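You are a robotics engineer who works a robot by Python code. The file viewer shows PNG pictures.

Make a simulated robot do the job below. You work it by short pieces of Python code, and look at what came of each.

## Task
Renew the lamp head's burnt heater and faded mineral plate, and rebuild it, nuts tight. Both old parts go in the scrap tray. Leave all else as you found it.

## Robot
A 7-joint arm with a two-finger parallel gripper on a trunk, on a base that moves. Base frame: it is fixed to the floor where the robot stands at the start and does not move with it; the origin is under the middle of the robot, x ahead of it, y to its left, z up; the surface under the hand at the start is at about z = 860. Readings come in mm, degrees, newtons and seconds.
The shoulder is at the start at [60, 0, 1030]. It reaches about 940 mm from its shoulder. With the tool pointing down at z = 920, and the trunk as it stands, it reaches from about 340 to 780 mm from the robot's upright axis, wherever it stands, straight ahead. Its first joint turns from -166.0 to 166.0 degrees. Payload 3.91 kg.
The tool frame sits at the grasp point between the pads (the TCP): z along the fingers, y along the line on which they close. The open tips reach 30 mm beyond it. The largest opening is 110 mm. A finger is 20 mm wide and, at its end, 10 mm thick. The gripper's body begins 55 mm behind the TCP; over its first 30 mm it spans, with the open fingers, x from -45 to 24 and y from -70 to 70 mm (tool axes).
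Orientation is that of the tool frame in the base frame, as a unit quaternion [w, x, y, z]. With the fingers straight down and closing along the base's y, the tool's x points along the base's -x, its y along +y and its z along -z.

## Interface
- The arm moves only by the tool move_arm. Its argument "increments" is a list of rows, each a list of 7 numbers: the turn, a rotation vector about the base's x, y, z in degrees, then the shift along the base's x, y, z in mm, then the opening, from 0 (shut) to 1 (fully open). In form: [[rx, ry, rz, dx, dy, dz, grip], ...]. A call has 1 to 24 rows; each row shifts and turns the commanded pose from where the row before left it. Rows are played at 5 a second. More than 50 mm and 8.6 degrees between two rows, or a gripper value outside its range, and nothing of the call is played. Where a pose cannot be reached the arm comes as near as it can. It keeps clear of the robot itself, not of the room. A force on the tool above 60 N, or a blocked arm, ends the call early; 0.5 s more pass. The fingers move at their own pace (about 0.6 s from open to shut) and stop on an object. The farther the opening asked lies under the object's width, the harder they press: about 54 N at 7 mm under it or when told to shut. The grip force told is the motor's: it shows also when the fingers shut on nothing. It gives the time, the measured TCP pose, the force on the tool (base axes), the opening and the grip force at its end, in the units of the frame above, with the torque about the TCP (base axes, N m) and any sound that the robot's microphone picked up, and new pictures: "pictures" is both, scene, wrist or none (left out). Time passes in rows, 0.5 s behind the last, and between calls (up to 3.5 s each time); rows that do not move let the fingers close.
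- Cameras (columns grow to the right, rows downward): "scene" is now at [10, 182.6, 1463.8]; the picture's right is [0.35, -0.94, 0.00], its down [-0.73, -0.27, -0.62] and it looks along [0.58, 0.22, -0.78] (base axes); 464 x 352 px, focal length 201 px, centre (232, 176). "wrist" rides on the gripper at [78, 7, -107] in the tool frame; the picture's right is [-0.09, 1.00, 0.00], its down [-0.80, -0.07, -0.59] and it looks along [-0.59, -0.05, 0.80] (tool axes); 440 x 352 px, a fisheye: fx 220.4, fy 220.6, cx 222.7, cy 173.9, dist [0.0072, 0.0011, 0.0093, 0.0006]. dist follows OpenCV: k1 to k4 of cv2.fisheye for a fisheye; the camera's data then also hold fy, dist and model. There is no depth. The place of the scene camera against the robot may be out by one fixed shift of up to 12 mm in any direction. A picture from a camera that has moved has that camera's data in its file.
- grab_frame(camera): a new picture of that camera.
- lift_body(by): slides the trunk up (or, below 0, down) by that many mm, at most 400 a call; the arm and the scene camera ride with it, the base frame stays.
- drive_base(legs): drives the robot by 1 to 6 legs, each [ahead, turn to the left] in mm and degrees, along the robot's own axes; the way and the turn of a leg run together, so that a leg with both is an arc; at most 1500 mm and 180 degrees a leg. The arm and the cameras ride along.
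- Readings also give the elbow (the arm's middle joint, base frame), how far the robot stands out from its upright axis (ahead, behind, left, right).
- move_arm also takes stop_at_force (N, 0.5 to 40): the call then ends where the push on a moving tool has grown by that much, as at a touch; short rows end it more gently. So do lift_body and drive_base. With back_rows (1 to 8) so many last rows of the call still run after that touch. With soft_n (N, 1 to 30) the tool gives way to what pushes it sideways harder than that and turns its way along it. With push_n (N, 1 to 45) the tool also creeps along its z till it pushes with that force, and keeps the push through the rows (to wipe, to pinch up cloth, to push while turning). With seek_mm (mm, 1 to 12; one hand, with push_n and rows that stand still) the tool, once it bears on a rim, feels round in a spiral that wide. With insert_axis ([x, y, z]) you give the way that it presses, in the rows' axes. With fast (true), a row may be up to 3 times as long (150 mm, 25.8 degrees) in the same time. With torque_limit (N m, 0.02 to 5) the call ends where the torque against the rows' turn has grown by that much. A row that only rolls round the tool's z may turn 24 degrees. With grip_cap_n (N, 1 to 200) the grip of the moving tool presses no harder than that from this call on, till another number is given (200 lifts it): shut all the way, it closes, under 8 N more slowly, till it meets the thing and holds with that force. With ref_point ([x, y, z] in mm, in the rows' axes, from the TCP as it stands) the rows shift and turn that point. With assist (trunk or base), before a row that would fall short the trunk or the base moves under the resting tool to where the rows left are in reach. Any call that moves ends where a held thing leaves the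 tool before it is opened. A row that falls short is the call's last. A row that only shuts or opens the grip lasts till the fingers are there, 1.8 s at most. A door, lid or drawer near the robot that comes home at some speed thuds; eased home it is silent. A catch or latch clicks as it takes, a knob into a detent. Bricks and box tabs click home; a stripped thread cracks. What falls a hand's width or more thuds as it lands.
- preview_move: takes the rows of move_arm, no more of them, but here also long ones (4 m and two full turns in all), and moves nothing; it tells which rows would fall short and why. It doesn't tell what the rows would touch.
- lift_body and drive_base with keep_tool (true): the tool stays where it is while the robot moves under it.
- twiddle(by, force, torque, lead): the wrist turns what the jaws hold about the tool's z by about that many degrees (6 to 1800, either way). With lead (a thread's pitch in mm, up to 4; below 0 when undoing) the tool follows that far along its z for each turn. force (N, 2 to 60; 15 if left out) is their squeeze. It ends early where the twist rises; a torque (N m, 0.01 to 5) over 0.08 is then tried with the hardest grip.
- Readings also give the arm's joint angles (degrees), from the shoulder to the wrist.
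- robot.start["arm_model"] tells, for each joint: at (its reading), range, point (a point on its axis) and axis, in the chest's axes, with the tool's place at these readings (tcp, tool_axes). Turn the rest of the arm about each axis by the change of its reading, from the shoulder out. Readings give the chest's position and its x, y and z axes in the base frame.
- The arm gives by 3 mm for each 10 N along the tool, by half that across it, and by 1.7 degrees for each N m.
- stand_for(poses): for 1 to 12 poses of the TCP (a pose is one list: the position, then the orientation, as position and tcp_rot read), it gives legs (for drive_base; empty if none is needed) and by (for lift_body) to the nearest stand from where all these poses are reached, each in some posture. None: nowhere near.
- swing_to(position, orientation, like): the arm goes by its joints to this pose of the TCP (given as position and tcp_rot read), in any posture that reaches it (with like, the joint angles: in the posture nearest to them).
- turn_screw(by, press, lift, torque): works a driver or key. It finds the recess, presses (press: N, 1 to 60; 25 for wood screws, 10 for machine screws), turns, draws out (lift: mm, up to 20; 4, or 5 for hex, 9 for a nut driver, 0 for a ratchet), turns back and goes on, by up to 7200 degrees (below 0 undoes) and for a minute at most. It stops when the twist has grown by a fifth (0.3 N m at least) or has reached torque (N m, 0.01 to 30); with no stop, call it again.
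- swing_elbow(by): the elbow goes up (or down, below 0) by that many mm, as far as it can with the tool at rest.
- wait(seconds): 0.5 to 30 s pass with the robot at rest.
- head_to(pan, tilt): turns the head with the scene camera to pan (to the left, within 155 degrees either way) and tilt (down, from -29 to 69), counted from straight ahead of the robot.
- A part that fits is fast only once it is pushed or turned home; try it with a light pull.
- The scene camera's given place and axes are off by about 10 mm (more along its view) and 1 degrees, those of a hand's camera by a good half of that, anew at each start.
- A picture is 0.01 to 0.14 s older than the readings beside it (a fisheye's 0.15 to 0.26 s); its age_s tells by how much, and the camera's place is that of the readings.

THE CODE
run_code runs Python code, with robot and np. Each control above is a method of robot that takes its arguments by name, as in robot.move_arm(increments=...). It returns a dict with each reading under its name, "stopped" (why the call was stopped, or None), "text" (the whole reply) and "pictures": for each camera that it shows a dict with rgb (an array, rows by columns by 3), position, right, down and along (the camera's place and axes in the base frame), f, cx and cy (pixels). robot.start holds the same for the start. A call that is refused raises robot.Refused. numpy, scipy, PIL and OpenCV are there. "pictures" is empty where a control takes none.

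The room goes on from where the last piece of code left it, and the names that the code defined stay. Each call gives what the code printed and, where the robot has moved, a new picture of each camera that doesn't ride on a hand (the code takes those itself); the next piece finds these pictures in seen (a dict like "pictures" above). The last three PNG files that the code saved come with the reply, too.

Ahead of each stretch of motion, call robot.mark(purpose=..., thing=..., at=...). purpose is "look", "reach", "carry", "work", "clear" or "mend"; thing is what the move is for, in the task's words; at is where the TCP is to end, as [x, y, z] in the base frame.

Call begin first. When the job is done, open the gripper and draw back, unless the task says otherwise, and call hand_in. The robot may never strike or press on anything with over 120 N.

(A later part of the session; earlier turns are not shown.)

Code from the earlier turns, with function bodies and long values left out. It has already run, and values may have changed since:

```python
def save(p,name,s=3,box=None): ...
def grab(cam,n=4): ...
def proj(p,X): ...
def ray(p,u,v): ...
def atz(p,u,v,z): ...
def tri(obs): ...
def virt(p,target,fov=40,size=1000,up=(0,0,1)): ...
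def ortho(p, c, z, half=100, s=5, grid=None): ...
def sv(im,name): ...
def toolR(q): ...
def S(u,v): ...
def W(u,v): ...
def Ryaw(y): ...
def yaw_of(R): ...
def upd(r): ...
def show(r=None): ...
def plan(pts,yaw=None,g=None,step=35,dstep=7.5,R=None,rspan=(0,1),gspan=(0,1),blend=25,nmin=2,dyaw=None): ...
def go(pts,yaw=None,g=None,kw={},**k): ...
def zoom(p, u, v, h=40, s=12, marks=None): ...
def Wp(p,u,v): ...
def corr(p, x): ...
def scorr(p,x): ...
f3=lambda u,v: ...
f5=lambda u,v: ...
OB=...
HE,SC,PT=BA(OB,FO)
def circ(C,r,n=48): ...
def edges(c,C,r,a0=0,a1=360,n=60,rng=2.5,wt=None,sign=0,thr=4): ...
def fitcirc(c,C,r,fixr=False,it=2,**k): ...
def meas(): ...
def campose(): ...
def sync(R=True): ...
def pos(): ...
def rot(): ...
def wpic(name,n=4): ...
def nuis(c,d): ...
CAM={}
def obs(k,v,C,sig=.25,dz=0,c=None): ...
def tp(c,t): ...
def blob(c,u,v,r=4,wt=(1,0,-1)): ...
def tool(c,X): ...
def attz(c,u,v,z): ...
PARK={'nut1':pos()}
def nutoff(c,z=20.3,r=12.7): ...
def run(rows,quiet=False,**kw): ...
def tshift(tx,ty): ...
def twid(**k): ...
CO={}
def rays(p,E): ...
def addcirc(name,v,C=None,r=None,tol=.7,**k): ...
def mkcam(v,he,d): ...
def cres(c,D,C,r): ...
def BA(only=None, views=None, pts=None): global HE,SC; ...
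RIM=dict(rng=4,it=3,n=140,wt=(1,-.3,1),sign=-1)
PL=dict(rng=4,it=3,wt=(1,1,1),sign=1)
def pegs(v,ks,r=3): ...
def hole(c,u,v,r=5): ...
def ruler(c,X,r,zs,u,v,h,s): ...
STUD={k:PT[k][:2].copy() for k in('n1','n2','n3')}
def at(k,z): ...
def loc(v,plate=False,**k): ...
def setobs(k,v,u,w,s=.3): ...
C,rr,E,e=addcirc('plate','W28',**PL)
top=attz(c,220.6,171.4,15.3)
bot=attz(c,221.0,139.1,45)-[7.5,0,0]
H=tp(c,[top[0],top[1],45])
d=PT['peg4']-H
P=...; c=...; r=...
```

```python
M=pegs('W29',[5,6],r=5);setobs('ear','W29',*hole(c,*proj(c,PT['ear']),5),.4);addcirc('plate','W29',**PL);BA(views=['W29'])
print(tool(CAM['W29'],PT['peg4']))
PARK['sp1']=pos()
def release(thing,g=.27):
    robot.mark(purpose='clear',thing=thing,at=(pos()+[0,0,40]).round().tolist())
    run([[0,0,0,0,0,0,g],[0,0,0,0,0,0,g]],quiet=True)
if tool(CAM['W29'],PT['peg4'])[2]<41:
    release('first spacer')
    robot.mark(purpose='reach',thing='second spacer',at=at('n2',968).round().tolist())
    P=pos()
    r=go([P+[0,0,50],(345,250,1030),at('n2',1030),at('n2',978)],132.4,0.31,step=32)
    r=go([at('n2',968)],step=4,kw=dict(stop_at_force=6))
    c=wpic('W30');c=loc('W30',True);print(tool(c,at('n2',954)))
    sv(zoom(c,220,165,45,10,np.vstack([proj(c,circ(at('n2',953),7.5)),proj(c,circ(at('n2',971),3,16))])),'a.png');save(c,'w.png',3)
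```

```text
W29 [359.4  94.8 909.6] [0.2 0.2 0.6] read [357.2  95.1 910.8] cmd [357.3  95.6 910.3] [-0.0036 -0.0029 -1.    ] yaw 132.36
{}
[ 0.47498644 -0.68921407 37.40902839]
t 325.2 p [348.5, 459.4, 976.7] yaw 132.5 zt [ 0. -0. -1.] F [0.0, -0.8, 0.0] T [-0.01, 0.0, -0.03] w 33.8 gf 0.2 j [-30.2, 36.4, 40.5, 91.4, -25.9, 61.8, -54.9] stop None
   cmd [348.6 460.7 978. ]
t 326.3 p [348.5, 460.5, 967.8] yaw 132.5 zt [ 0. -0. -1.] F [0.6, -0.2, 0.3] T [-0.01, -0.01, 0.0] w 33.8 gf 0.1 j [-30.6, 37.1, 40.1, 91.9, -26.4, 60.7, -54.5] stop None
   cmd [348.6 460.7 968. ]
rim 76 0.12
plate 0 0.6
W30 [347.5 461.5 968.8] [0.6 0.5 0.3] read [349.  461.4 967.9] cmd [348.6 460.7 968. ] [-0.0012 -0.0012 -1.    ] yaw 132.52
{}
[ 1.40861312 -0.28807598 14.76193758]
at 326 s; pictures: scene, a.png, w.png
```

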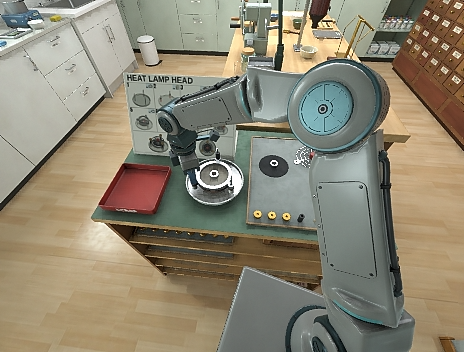

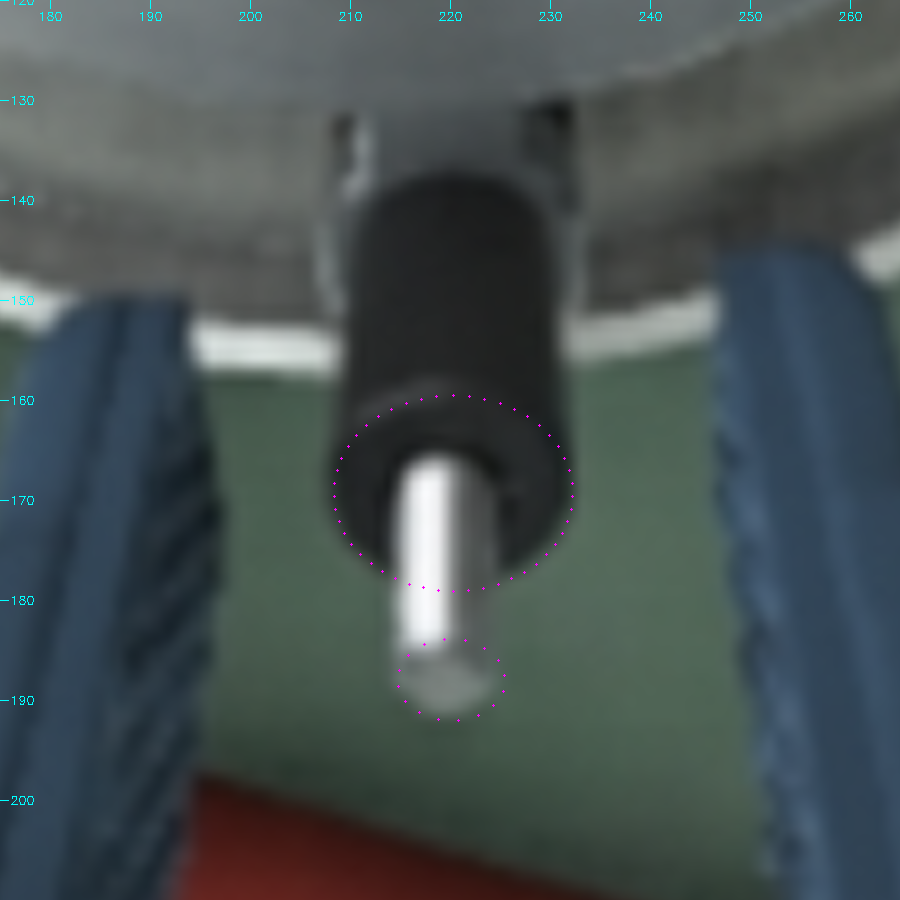

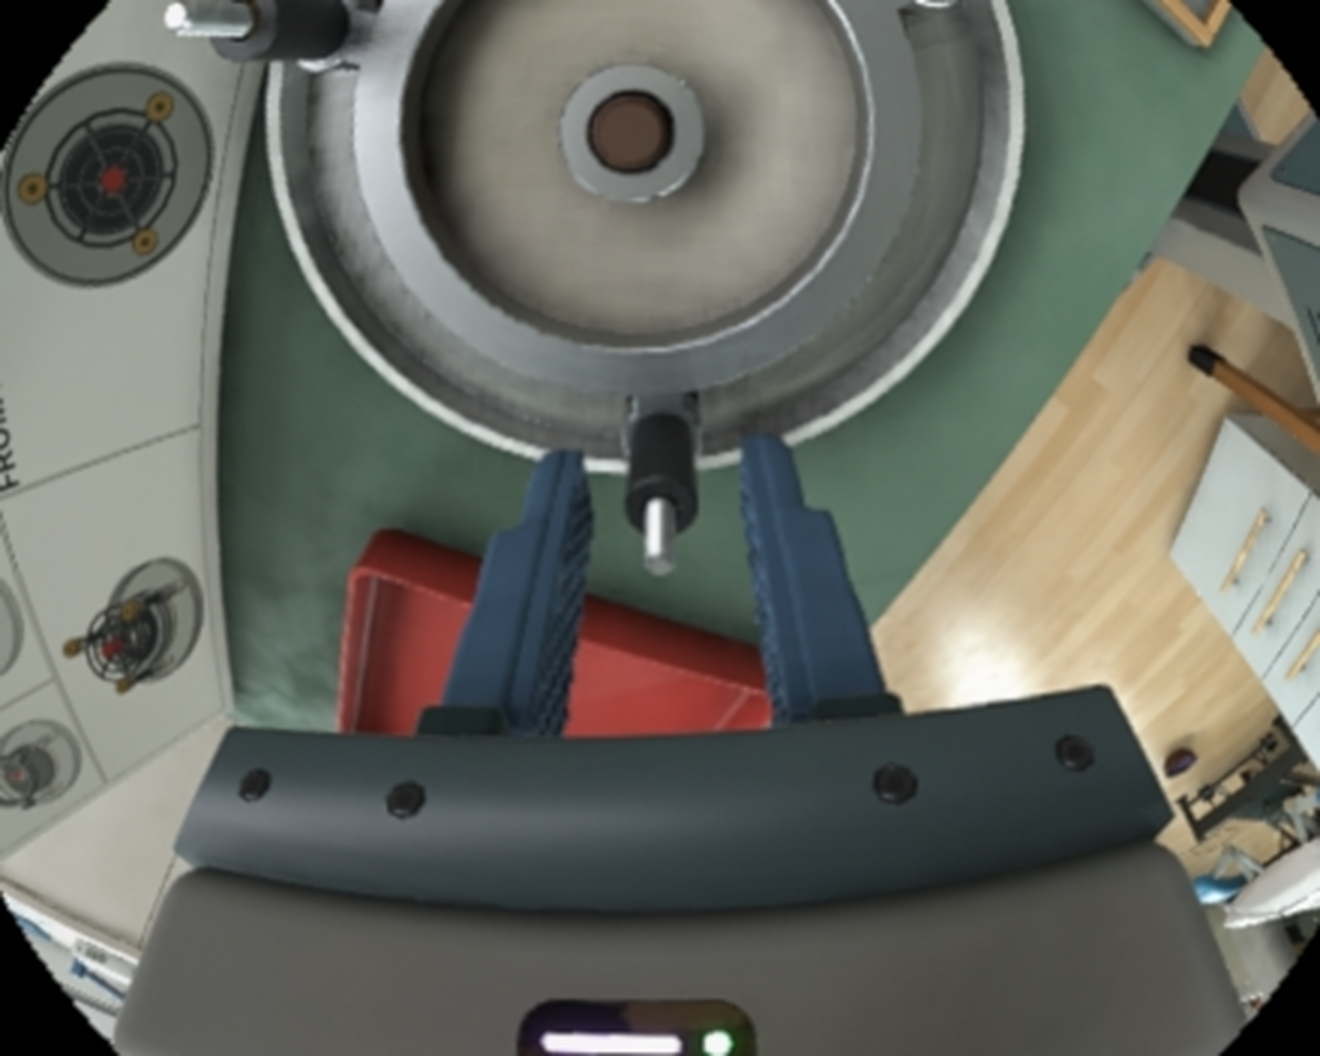

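```python
def takespacer(thing,off,peg,tag):
    robot.mark(purpose='carry',thing=thing,at=[*PT[peg][:2].round().tolist(),910])
    r=run([[0,0,0,*tshift(*off),0.2],[0,0,0,0,0,0,0.0],[0,0,0,0,0,0,0.0]],grip_cap_n=25)
    r=go([pos()+[0,0,58]],step=8,kw=dict(stop_at_force=8))
    if r['stopped']: return
    wpic(tag+'a')
    T=np.array([*(PT[peg][:2]+[-2.5,.5]),945])
    r=go([pos()+[0,0,10],((pos()+T)/2)*[1,1,0]+[0,-40,1030],T+[0,0,30],T],132.4,0.0,step=32)
    return wpic(tag)
c=takespacer('second spacer',(1.4,-.6),'peg5','W31')
save(c,'w.png',3);M=pegs('W31',[5,6]);print(M);sv(zoom(c,220,150,45,10,M),'a.png')
```

```text
t 328.0 p [350.3, 460.9, 967.5] yaw 132.5 zt [ 0. -0. -1.] F [-0.3, -0.1, -0.4] T [0.03, 0.01, 0.0] w 14.5 gf 21.3 j [-30.4, 37.2, 40.0, 91.9, -26.5, 60.8, -54.7] stop None
   cmd [350.  460.1 968. ]
   {'mean force': [0.56, -0.14, -0.22]}
t 330.8 p [350.0, 461.4, 1026.2] yaw 132.5 zt [ 0. -0. -1.] F [-0.1, 0.3, 0.4] T [0.03, 0.01, 0.01] w 14.5 gf 22.0 j [-29.6, 33.7, 41.9, 87.4, -23.5, 68.0, -57.0] stop None
   cmd [ 350.   460.1 1026. ]
t 334.9 p [368.0, 51.6, 944.1] yaw 132.5 zt [ 0. -0. -1.] F [0.2, -0.3, 0.1] T [0.03, -0.04, -0.02] w 14.5 gf 21.3 j [20.9, 5.7, 31.6, 137.7, -5.0, 37.5, -118.0] stop None
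   cmd [368.8  51.3 945. ]
[[219.36330638 132.80451242]
 [242.77603024  84.33139837]]
at 335 s; pictures: scene, w.png, a.png
```

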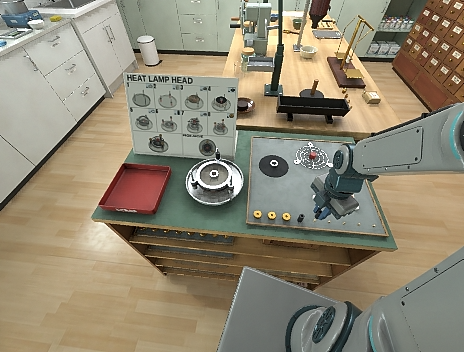

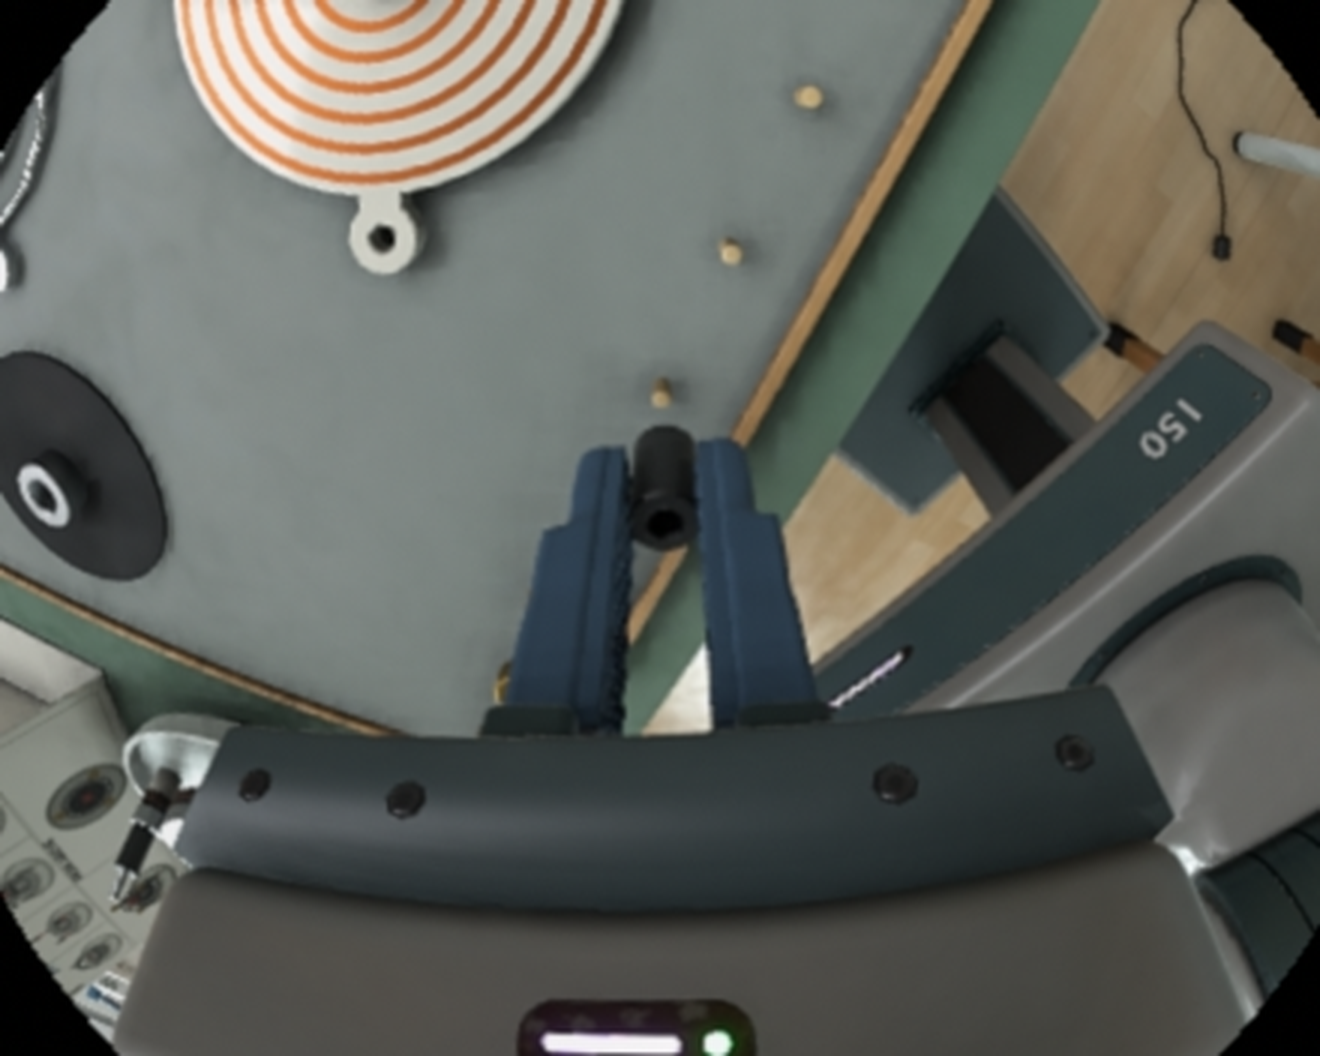

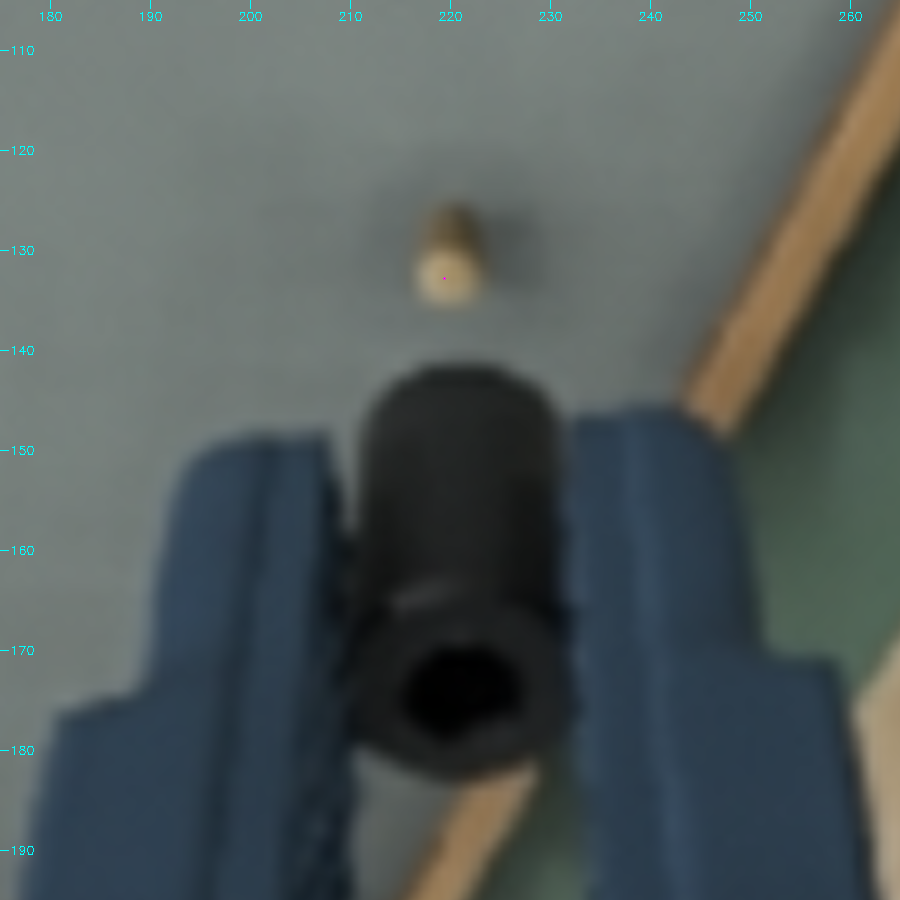

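```python
setobs('peg5','W31',219.9,132.8);setobs('peg6','W31',243.2,84.1);setobs('ear','W31',*hole(c,127,79,4),.4)
OB['peg7']=[('W31',*blob(c,269.5,32,4,(1,.3,-.6)),.3),('W13',426.64,133.04,.3)]
C,rr,E,e=addcirc('plate','W31',**PL);print(len(E),e)
BA(views=['W31'],pts=['peg5','peg6','peg7','ear'])
c=CAM['W31'];bot=attz(c,221.0,141.4,44.5)-[7.5,0,0];print(bot,tool(c,PT['peg5']))
H=tp(c,[bot[0],-.1,44.5]);d=PT['peg5']-H;print(d)
if np.hypot(*d[:2])<4:
    P=pos()+[d[0],d[1],0]
    r=go([P+[0,0,-12],P+[0,0,-42]],step=5,blend=8,kw=dict(stop_at_force=4))
    c=wpic('W32');sv(zoom(c,220,140,70,7),'a.png')
```

```text
32 0.37907541532919353
peg5 [371.4  50.8 872.6] [0.1 0.1 0.3] 0
peg6 [382.5   6.8 872.6] [0.1 0.2 0.3] 0
peg7 [393.8 -36.8 873.4] [0.3 0.5 0.6] 0
ear [460.7  55.9 870.9] [0.3 0.2 0.5] 0
W31 [370.2  50.9 943. ] [0.4 0.3 0.6] read [368.4  52.7 944.1] cmd [368.8  51.3 945. ] [-0.003  -0.0037 -1.    ] yaw 132.25
{('ear', 'W0'): [-0.1, 0.8], ('ear', 'W18'): [-0.3, 0.9]}
[-1.38133275  0.45534702 44.5       ] [ 0.79422209 -1.05679987 70.30774907]
[  2.0934004   -1.06279574 -25.8103963 ]
t 337.4 p [371.5, 49.3, 910.9] yaw 132.5 zt [ 0. -0. -1.] F [0.0, 0.5, 0.3] T [-0.01, 0.0, -0.02] w 14.5 gf 21.4 j [18.7, 11.4, 29.8, 139.3, -10.9, 31.3, -112.5] stop stopped in row 10: the force on the tool changed by as much as was asked; the commanded pose now lies on the row's line, as far along as the tool got
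   cmd [370.9  50.2 911.3]
at 337 s; pictures: scene, a.png
```

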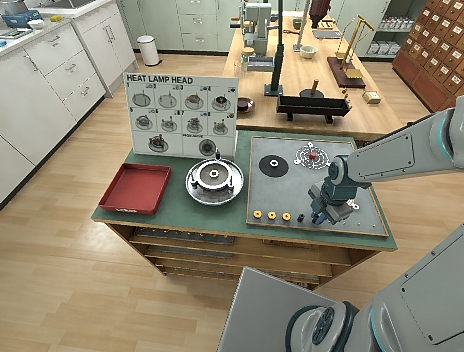

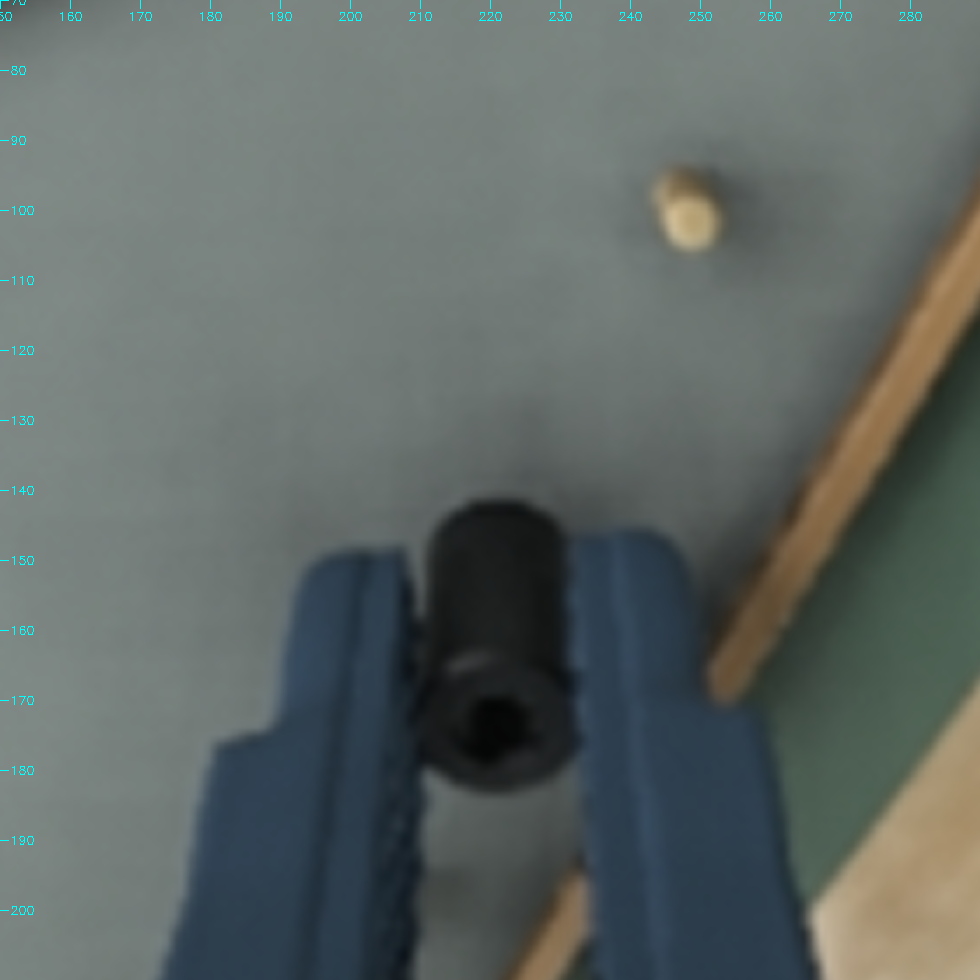

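```python
PARK['sp2']=pos();release('second spacer')
STUD['n1']=PT['n1'][:2].copy()
robot.mark(purpose='reach',thing='third spacer',at=at('n1',968).round().tolist())
P=pos()
r=go([P+[0,0,50],(420,220,1030),at('n1',1030),at('n1',978)],132.4,0.31,step=32)
r=go([at('n1',968)],step=4,kw=dict(stop_at_force=6))
c=wpic('W33');c=loc('W33',True);print(tool(c,at('n1',953)))
sv(zoom(c,220,165,45,10,np.vstack([proj(c,circ(at('n1',953),7.5)),proj(c,circ(at('n1',971),3,16))])),'a.png');save(c,'w.png',3)
```

```text
t 343.0 p [471.7, 424.1, 976.7] yaw 132.4 zt [-0.001  0.003 -1.   ] F [0.2, -1.1, 0.2] T [-0.04, 0.0, -0.01] w 34.0 gf 0.2 j [-24.6, 41.7, 34.5, 79.7, -24.3, 66.0, -70.1] stop None
   cmd [470.8 422.4 978. ]
t 344.2 p [471.0, 422.2, 967.3] yaw 132.4 zt [-0.001  0.003 -1.   ] F [0.1, 0.2, 0.0] T [0.02, 0.02, -0.01] w 34.0 gf 0.1 j [-24.7, 42.2, 34.2, 80.6, -24.6, 64.7, -69.8] stop None
   cmd [470.8 422.4 968. ]
rim 109 0.15
plate 0 0.69
W33 [470.5 422.7 967. ] [0.3 0.4 0.4] read [471.4 423.3 966.4] cmd [470.8 422.4 968. ] [-0.0021  0.0014 -1.    ] yaw 132.41
{}
[ 0.46645828 -0.04382901 14.02683041]
at 344 s; pictures: scene, a.png, w.png
```

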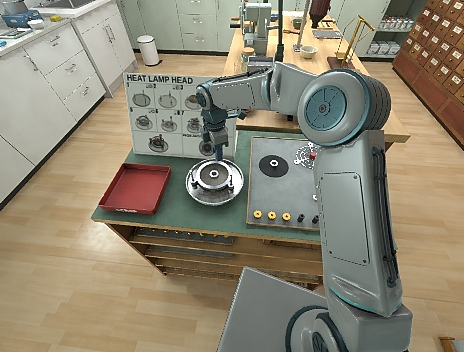

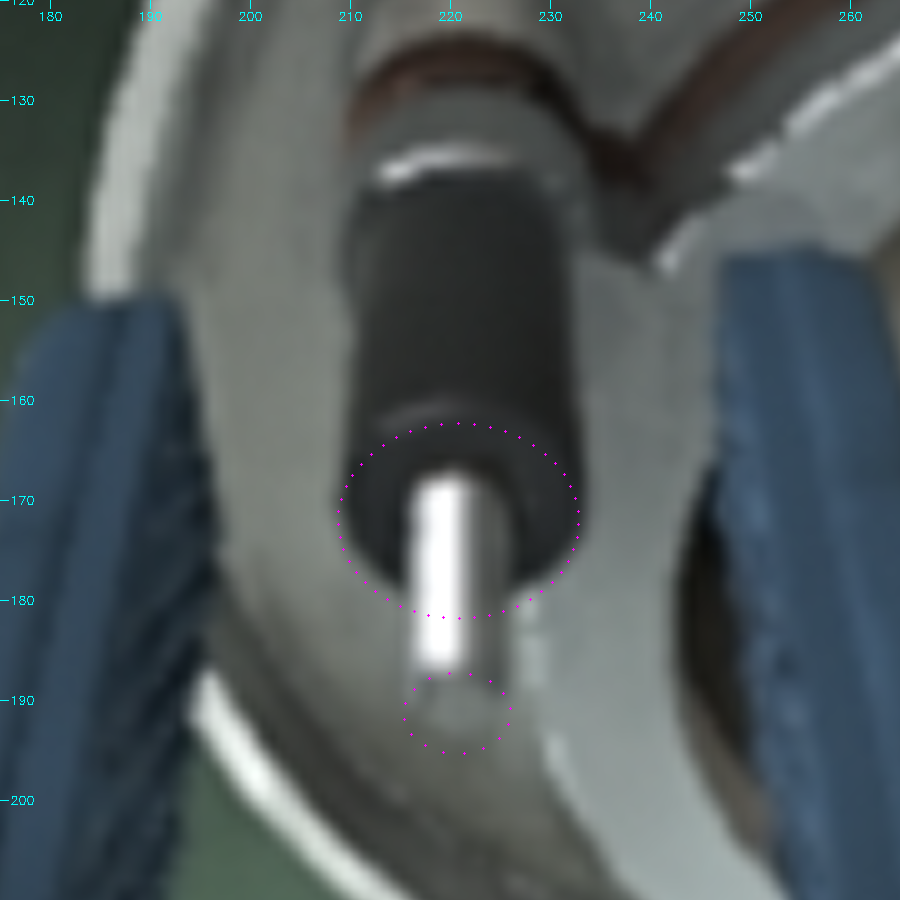

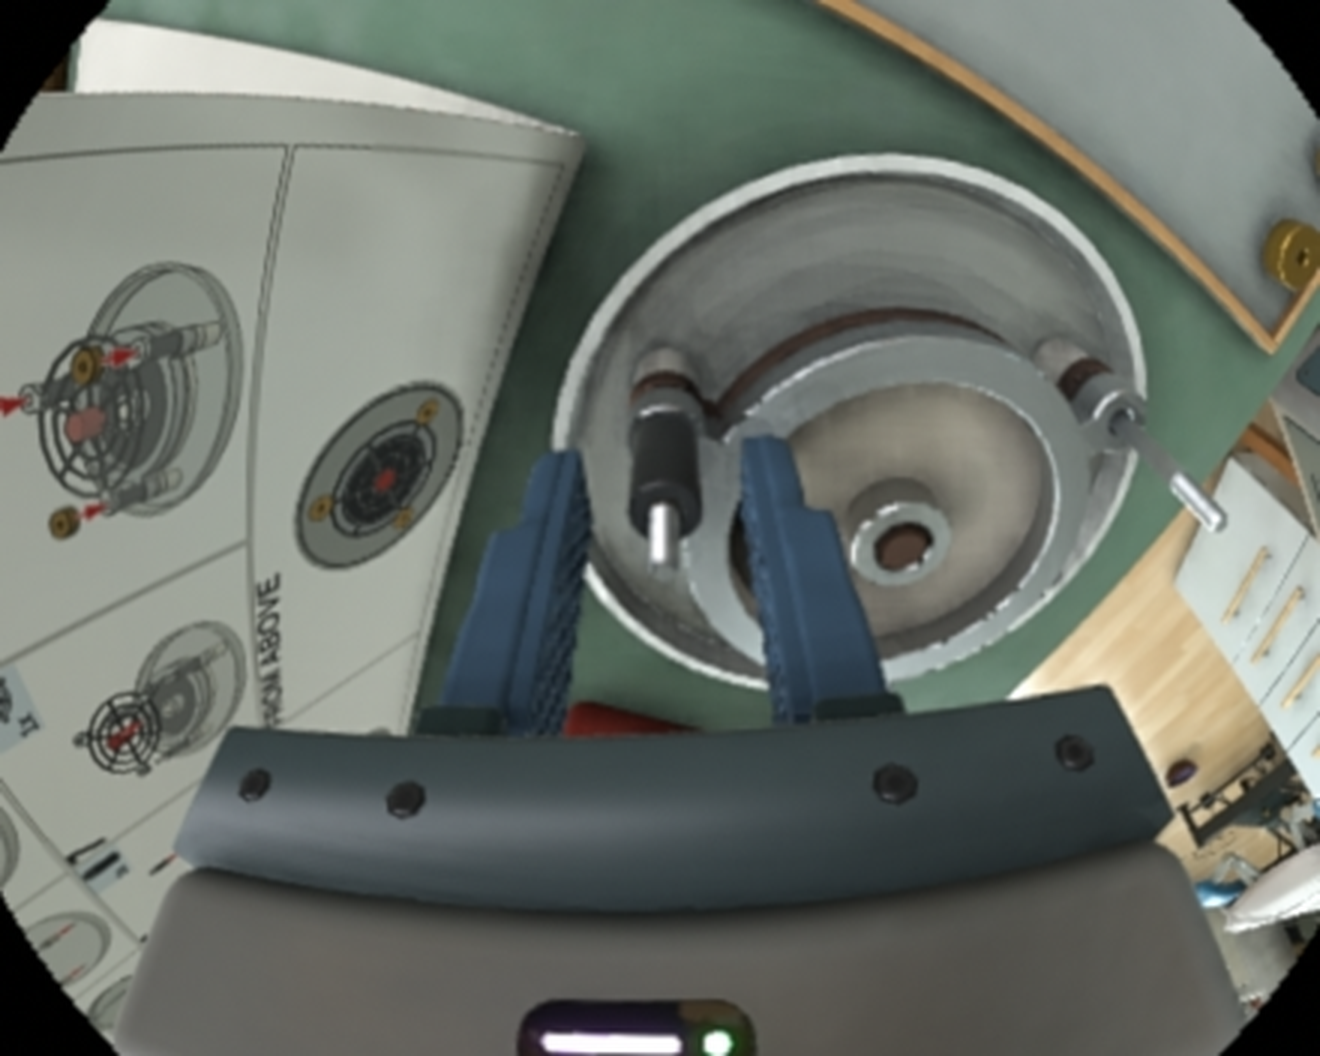

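```python
c=takespacer('third spacer',(.3,0.1),'peg6','W34')
save(c,'w.png',3);M=pegs('W34',[6,7]);print(M);sv(zoom(c,220,150,45,10,M),'a.png')
```

```text
t 345.9 p [471.1, 422.6, 966.7] yaw 132.4 zt [ 0. -0. -1.] F [-0.1, -0.3, -0.3] T [0.01, 0.0, 0.02] w 14.2 gf 26.8 j [-24.7, 42.2, 34.2, 80.5, -24.6, 64.8, -69.9] stop None
   cmd [471.  422.1 968. ]
   {'mean force': [-0.11, 0.06, -0.26]}
t 348.6 p [472.0, 422.7, 1025.1] yaw 132.4 zt [-0.001  0.003 -1.   ] F [0.0, -0.2, -1.2] T [0.0, 0.03, -0.02] w 14.1 gf 26.5 j [-24.5, 39.1, 35.5, 75.9, -22.6, 72.0, -71.5] stop None
   cmd [ 471.   422.1 1026. ]
t 352.9 p [380.7, 7.1, 942.7] yaw 132.4 zt [ 0.001  0.002 -1.   ] F [-0.1, 0.0, -0.2] T [-0.02, 0.0, -0.01] w 14.1 gf 25.7 j [24.1, 6.7, 26.7, 136.5, -4.9, 37.7, -126.0] stop None
   cmd [380.    7.3 945. ]
[[219.2139138  133.92853091]
 [242.21800013  85.23894402]]
at 353 s; pictures: scene, w.png, a.png
```

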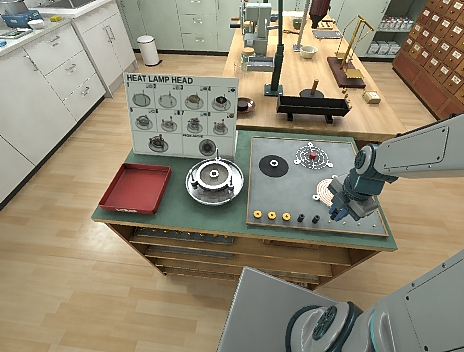

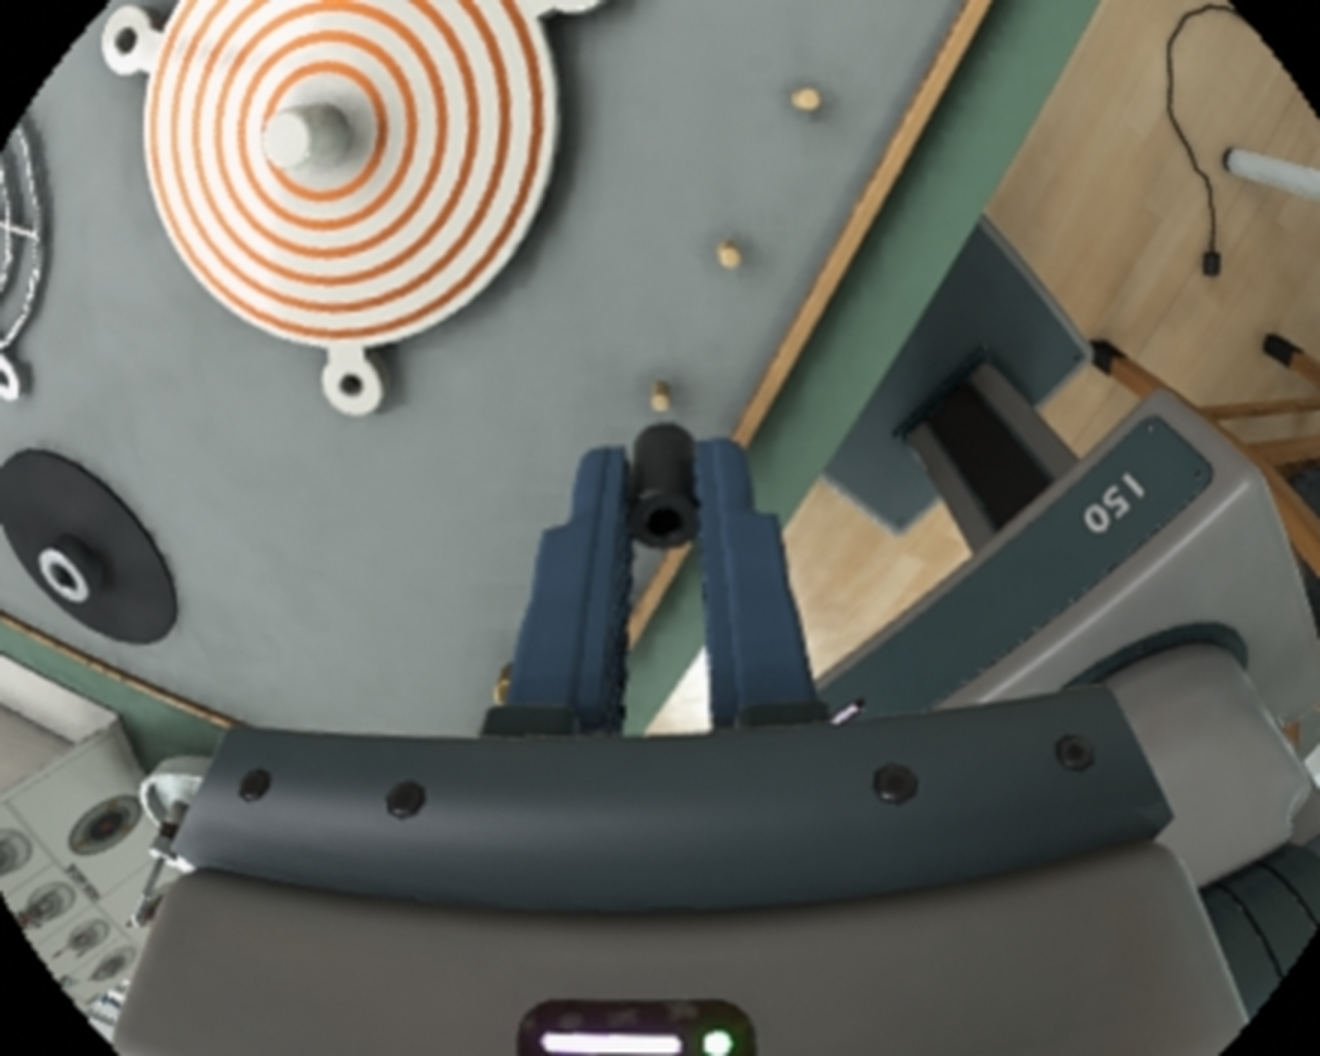

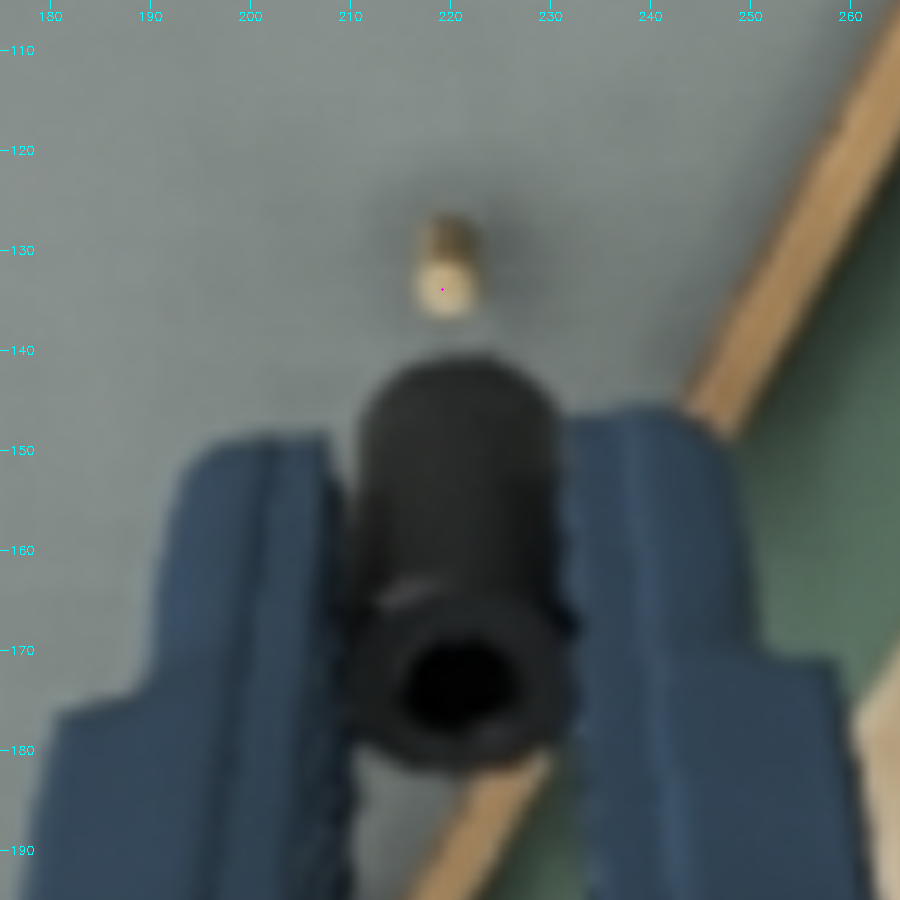

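```python
setobs('peg6','W34',219.7,133.9);setobs('peg7','W34',242.7,85.0);setobs('ear','W34',*hole(c,117,128,3),.4)
C,rr,E,e=addcirc('plate','W34',**PL);print(len(E),e)
BA(views=['W34'],pts=['peg6','peg7','ear'])
c=CAM['W34'];bot=attz(c,221.0,140.6,43.5)-[7.5,0,0];print(bot,tool(c,PT['peg6']))
H=tp(c,[bot[0],-.1,43.5]);d=PT['peg6']-H;print(d)
if np.hypot(*d[:2])<4:
    P=pos()+[d[0],d[1],0]
    r=go([P+[0,0,-12],P+[0,0,-42]],step=5,blend=8,kw=dict(stop_at_force=4))
    c=wpic('W35');sv(zoom(c,220,140,70,7),'a.png')
# ring geometry from the top-down view
c=CAM['W30']
Ci,ri,Ei,e=fitcirc(c,[398.4,406.1,923],50,rng=4,it=3,n=90);print(Ci,ri,e)
Co,ro,Eo,e=fitcirc(c,[398.4,406.1,923],62,rng=4,it=3,n=90);print(Co,ro,e)
Ch,rh,Eh,e=fitcirc(c,[398.4,406.1,930],15,rng=4,it=3,n=40);print(Ch,rh,e)
sv(zoom(c,212,70,110,5,np.vstack([Ei,Eo,Eh])),'b.png')
c=CAM['W33'];sv(zoom(c,300,160,80,7,np.vstack([proj(c,circ([398.4,406.1,923],ri,60)),proj(c,circ([398.4,406.1,923],ro,60)),proj(c,circ([398.4,406.1,930],rh,30))])),'c.png')
```

```text
36 0.5068620419589323
peg6 [382.5   6.8 872.7] [0.1 0.1 0.3] 0
peg7 [393.8 -36.9 873.1] [0.2 0.3 0.5] 0
ear [460.7  55.9 870.9] [0.2 0.2 0.4] 0
W34 [381.3   6.6 941.8] [0.3 0.3 0.6] read [380.8   7.3 943.1] cmd [380.    7.3 945. ] [-0.0014 -0.0027 -1.    ] yaw 132.18
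{('ear', 'W0'): [-0.2, 0.8], ('ear', 'W18'): [-0.3, 0.9]}
[-0.20647606  0.56459082 43.5       ] [ 0.54887542 -1.26903464 69.08304961]
[  1.33734312   0.15629317 -25.58547851]
t 355.4 p [381.5, 7.1, 908.4] yaw 132.4 zt [ 0.001  0.002 -1.   ] F [-1.0, -0.5, 1.2] T [-0.04, 0.04, 0.02] w 14.1 gf 26.1 j [22.1, 12.0, 25.2, 138.1, -9.8, 31.4, -121.3] stop stopped in row 10: the force on the tool changed by as much as was asked; the commanded pose now lies on the row's line, as far along as the tool got
   cmd [381.3   7.4 909.5]
[398.67399517 406.25561296 923.        ] 49.4218982014996 0.09871208804143805
[397.82221876 406.47599178 923.        ] 60.99585611759582 0.15971350550236707
[397.87961375 406.15049355 930.        ] 13.999357877660904 0.10838079887751029
at 355 s; pictures: scene, a.png, b.png, c.png
```

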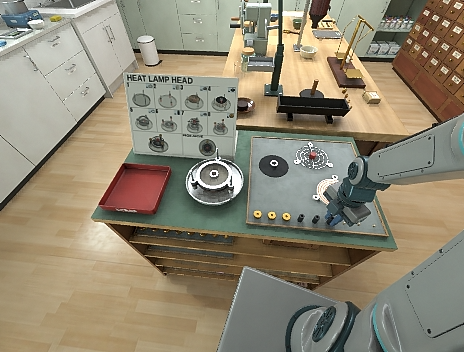

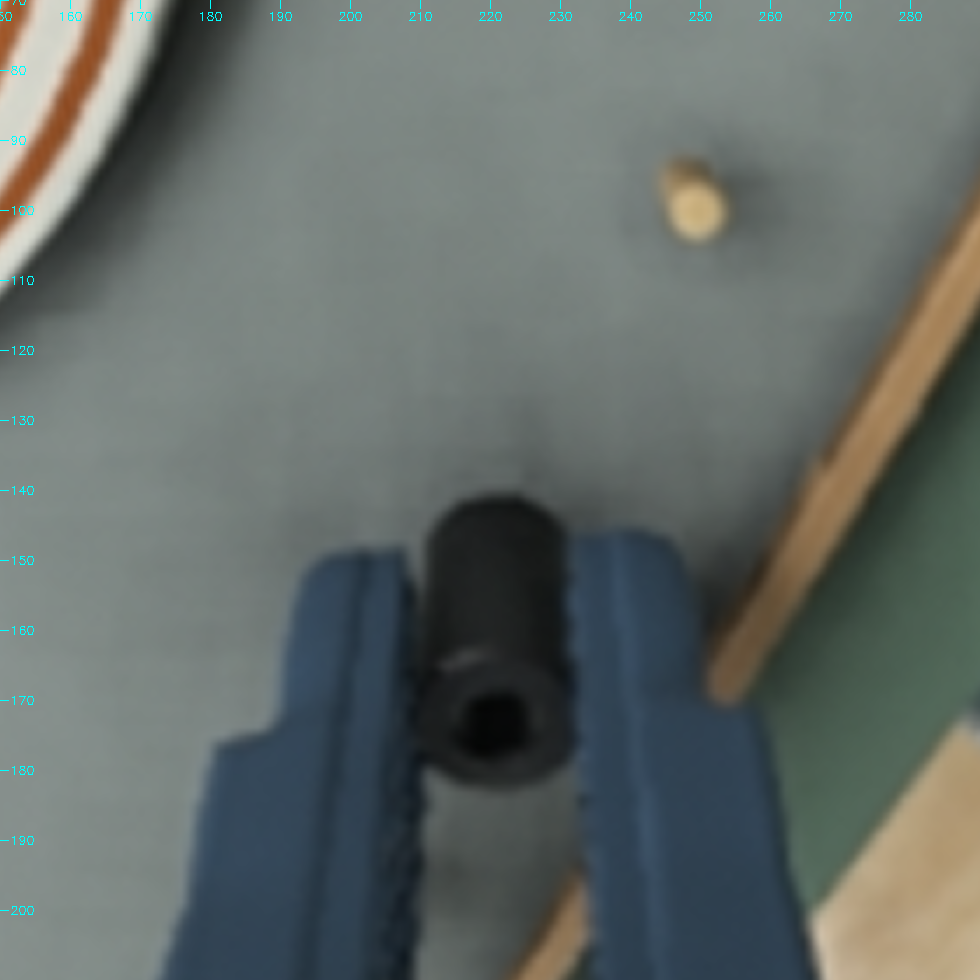

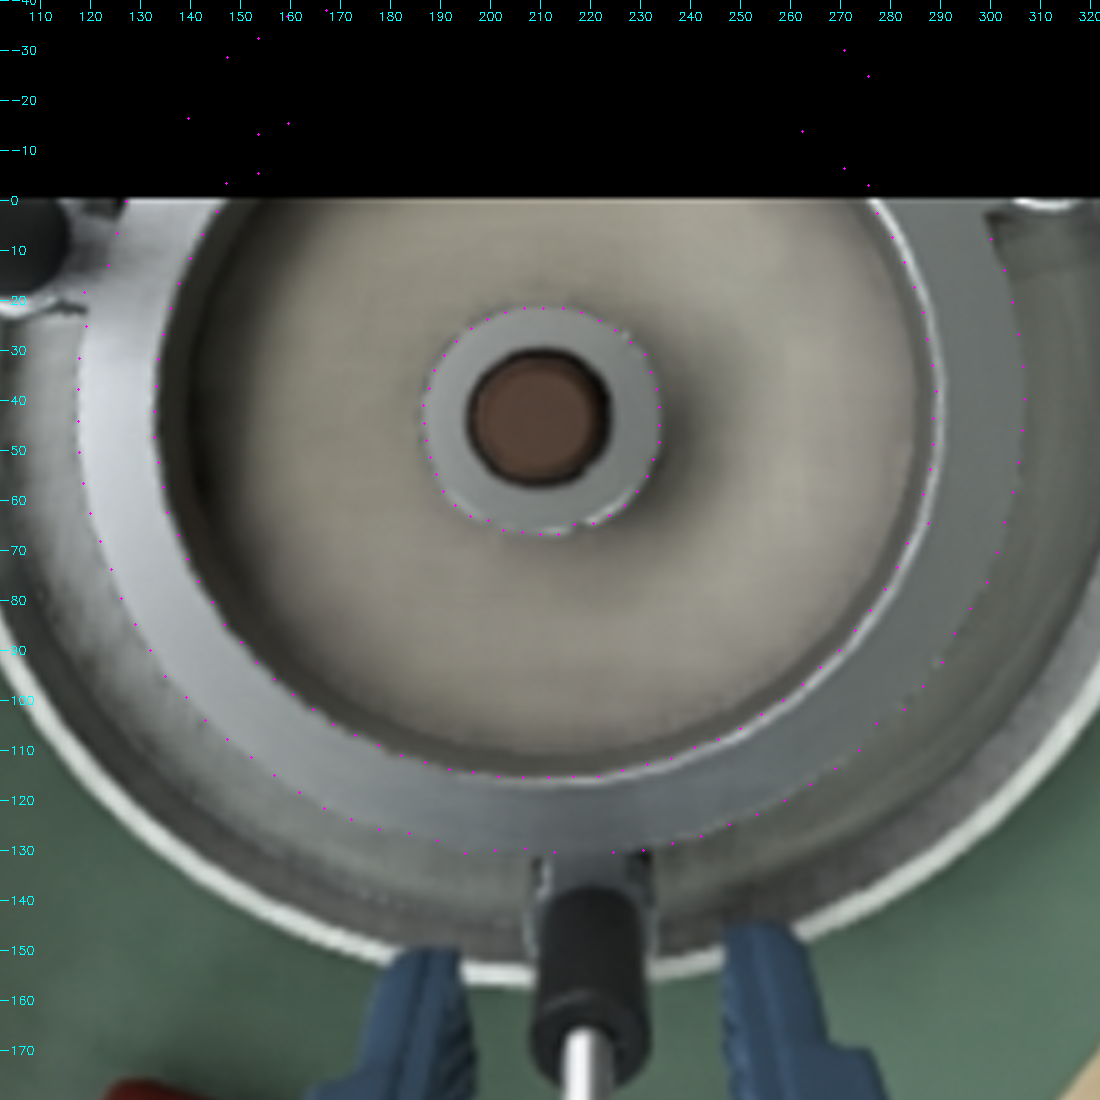

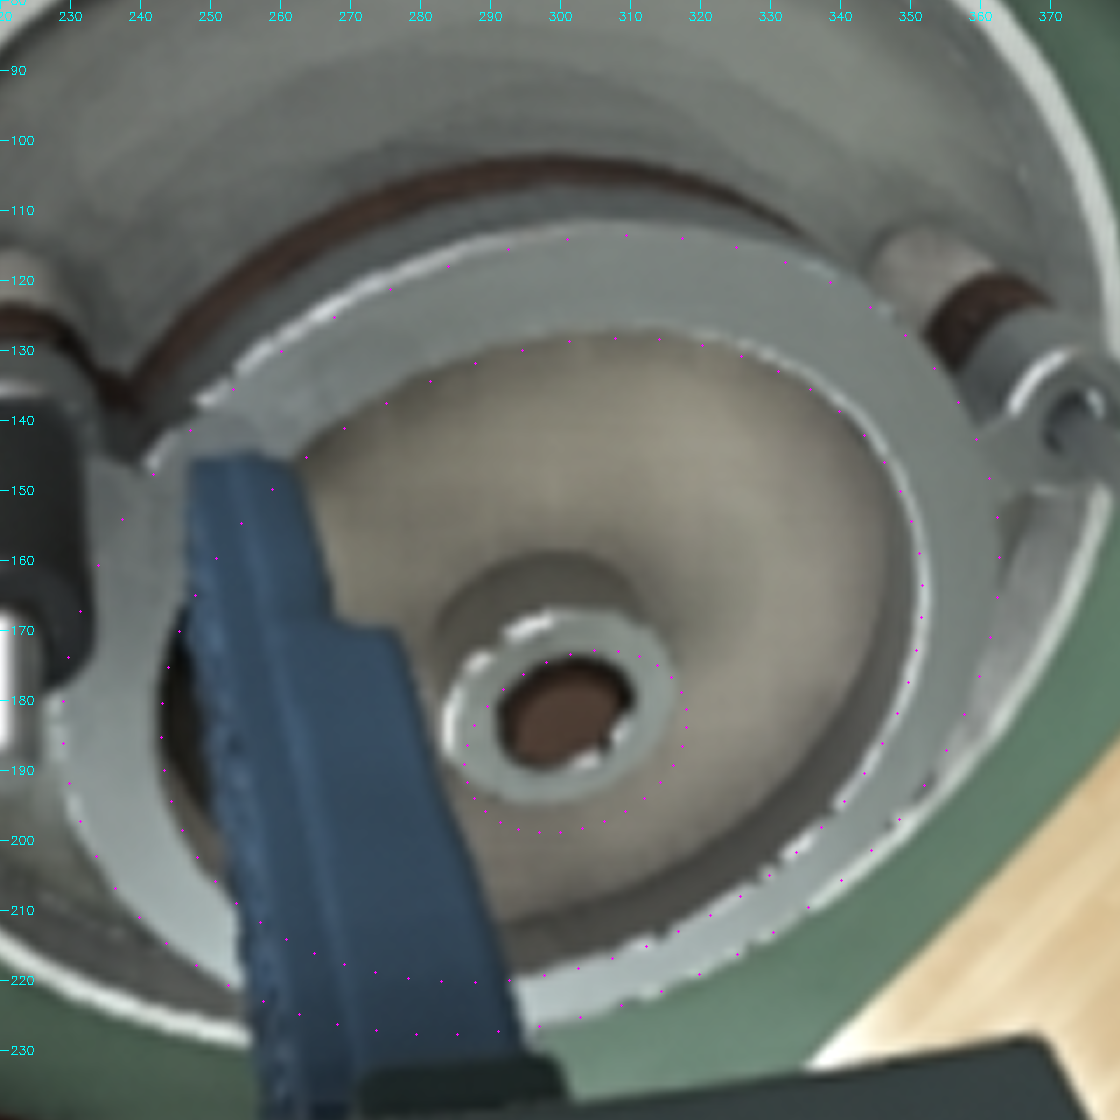

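```python
PARK['sp3']=pos();release('third spacer')
LC=np.array([398.3,406.2]);u=lambda a:np.array([np.cos(np.radians(a)),np.sin(np.radians(a))])
GR=LC+55.5*u(192.4)
robot.mark(purpose='reach',thing='ring',at=[*GR.round().tolist(),941])
P=pos()
r=go([P+[0,0,50],(360,200,1030),(*GR,1030),(*GR,962)],102.4,0.29,step=32,rspan=(.1,.8))
c=wpic('W36');c=loc('W36',True);print(tool(c,[*GR,922]))
Ci,ri,Ei,e=fitcirc(c,[*LC,922],50,rng=3,it=3,n=90);print(Ci,ri,e)
sv(zoom(c,200,150,70,7,np.vstack([proj(c,circ([*LC,922],50,90)),proj(c,circ([*LC,922],62,90)),proj(c,circ([*LC,910],50,90))])),'a.png');save(c,'w.png',3)
```

```text
t 361.0 p [342.8, 393.8, 960.5] yaw 102.3 zt [-0.003  0.003 -1.   ] F [-0.3, -0.2, -0.6] T [0.02, -0.01, 0.03] w 31.7 gf 0.1 j [-24.4, 29.2, 38.6, 105.0, -21.9, 53.4, -29.7] stop None
   cmd [344.1 394.3 962. ]
rim 112 0.15
plate 3 0.33
W36 [344.2 393.5 961. ] [0.4 0.3 0.3] read [344.6 394.3 960.9] cmd [344.1 394.3 962. ] [-0.0052  0.0032 -1.    ] yaw 102.44
{}
[-0.59233206 -0.25849351 39.02095769]
[398.47342766 405.85517648 922.        ] 49.83444571229902 0.2928416316457323
at 361 s; pictures: scene, a.png, w.png
```

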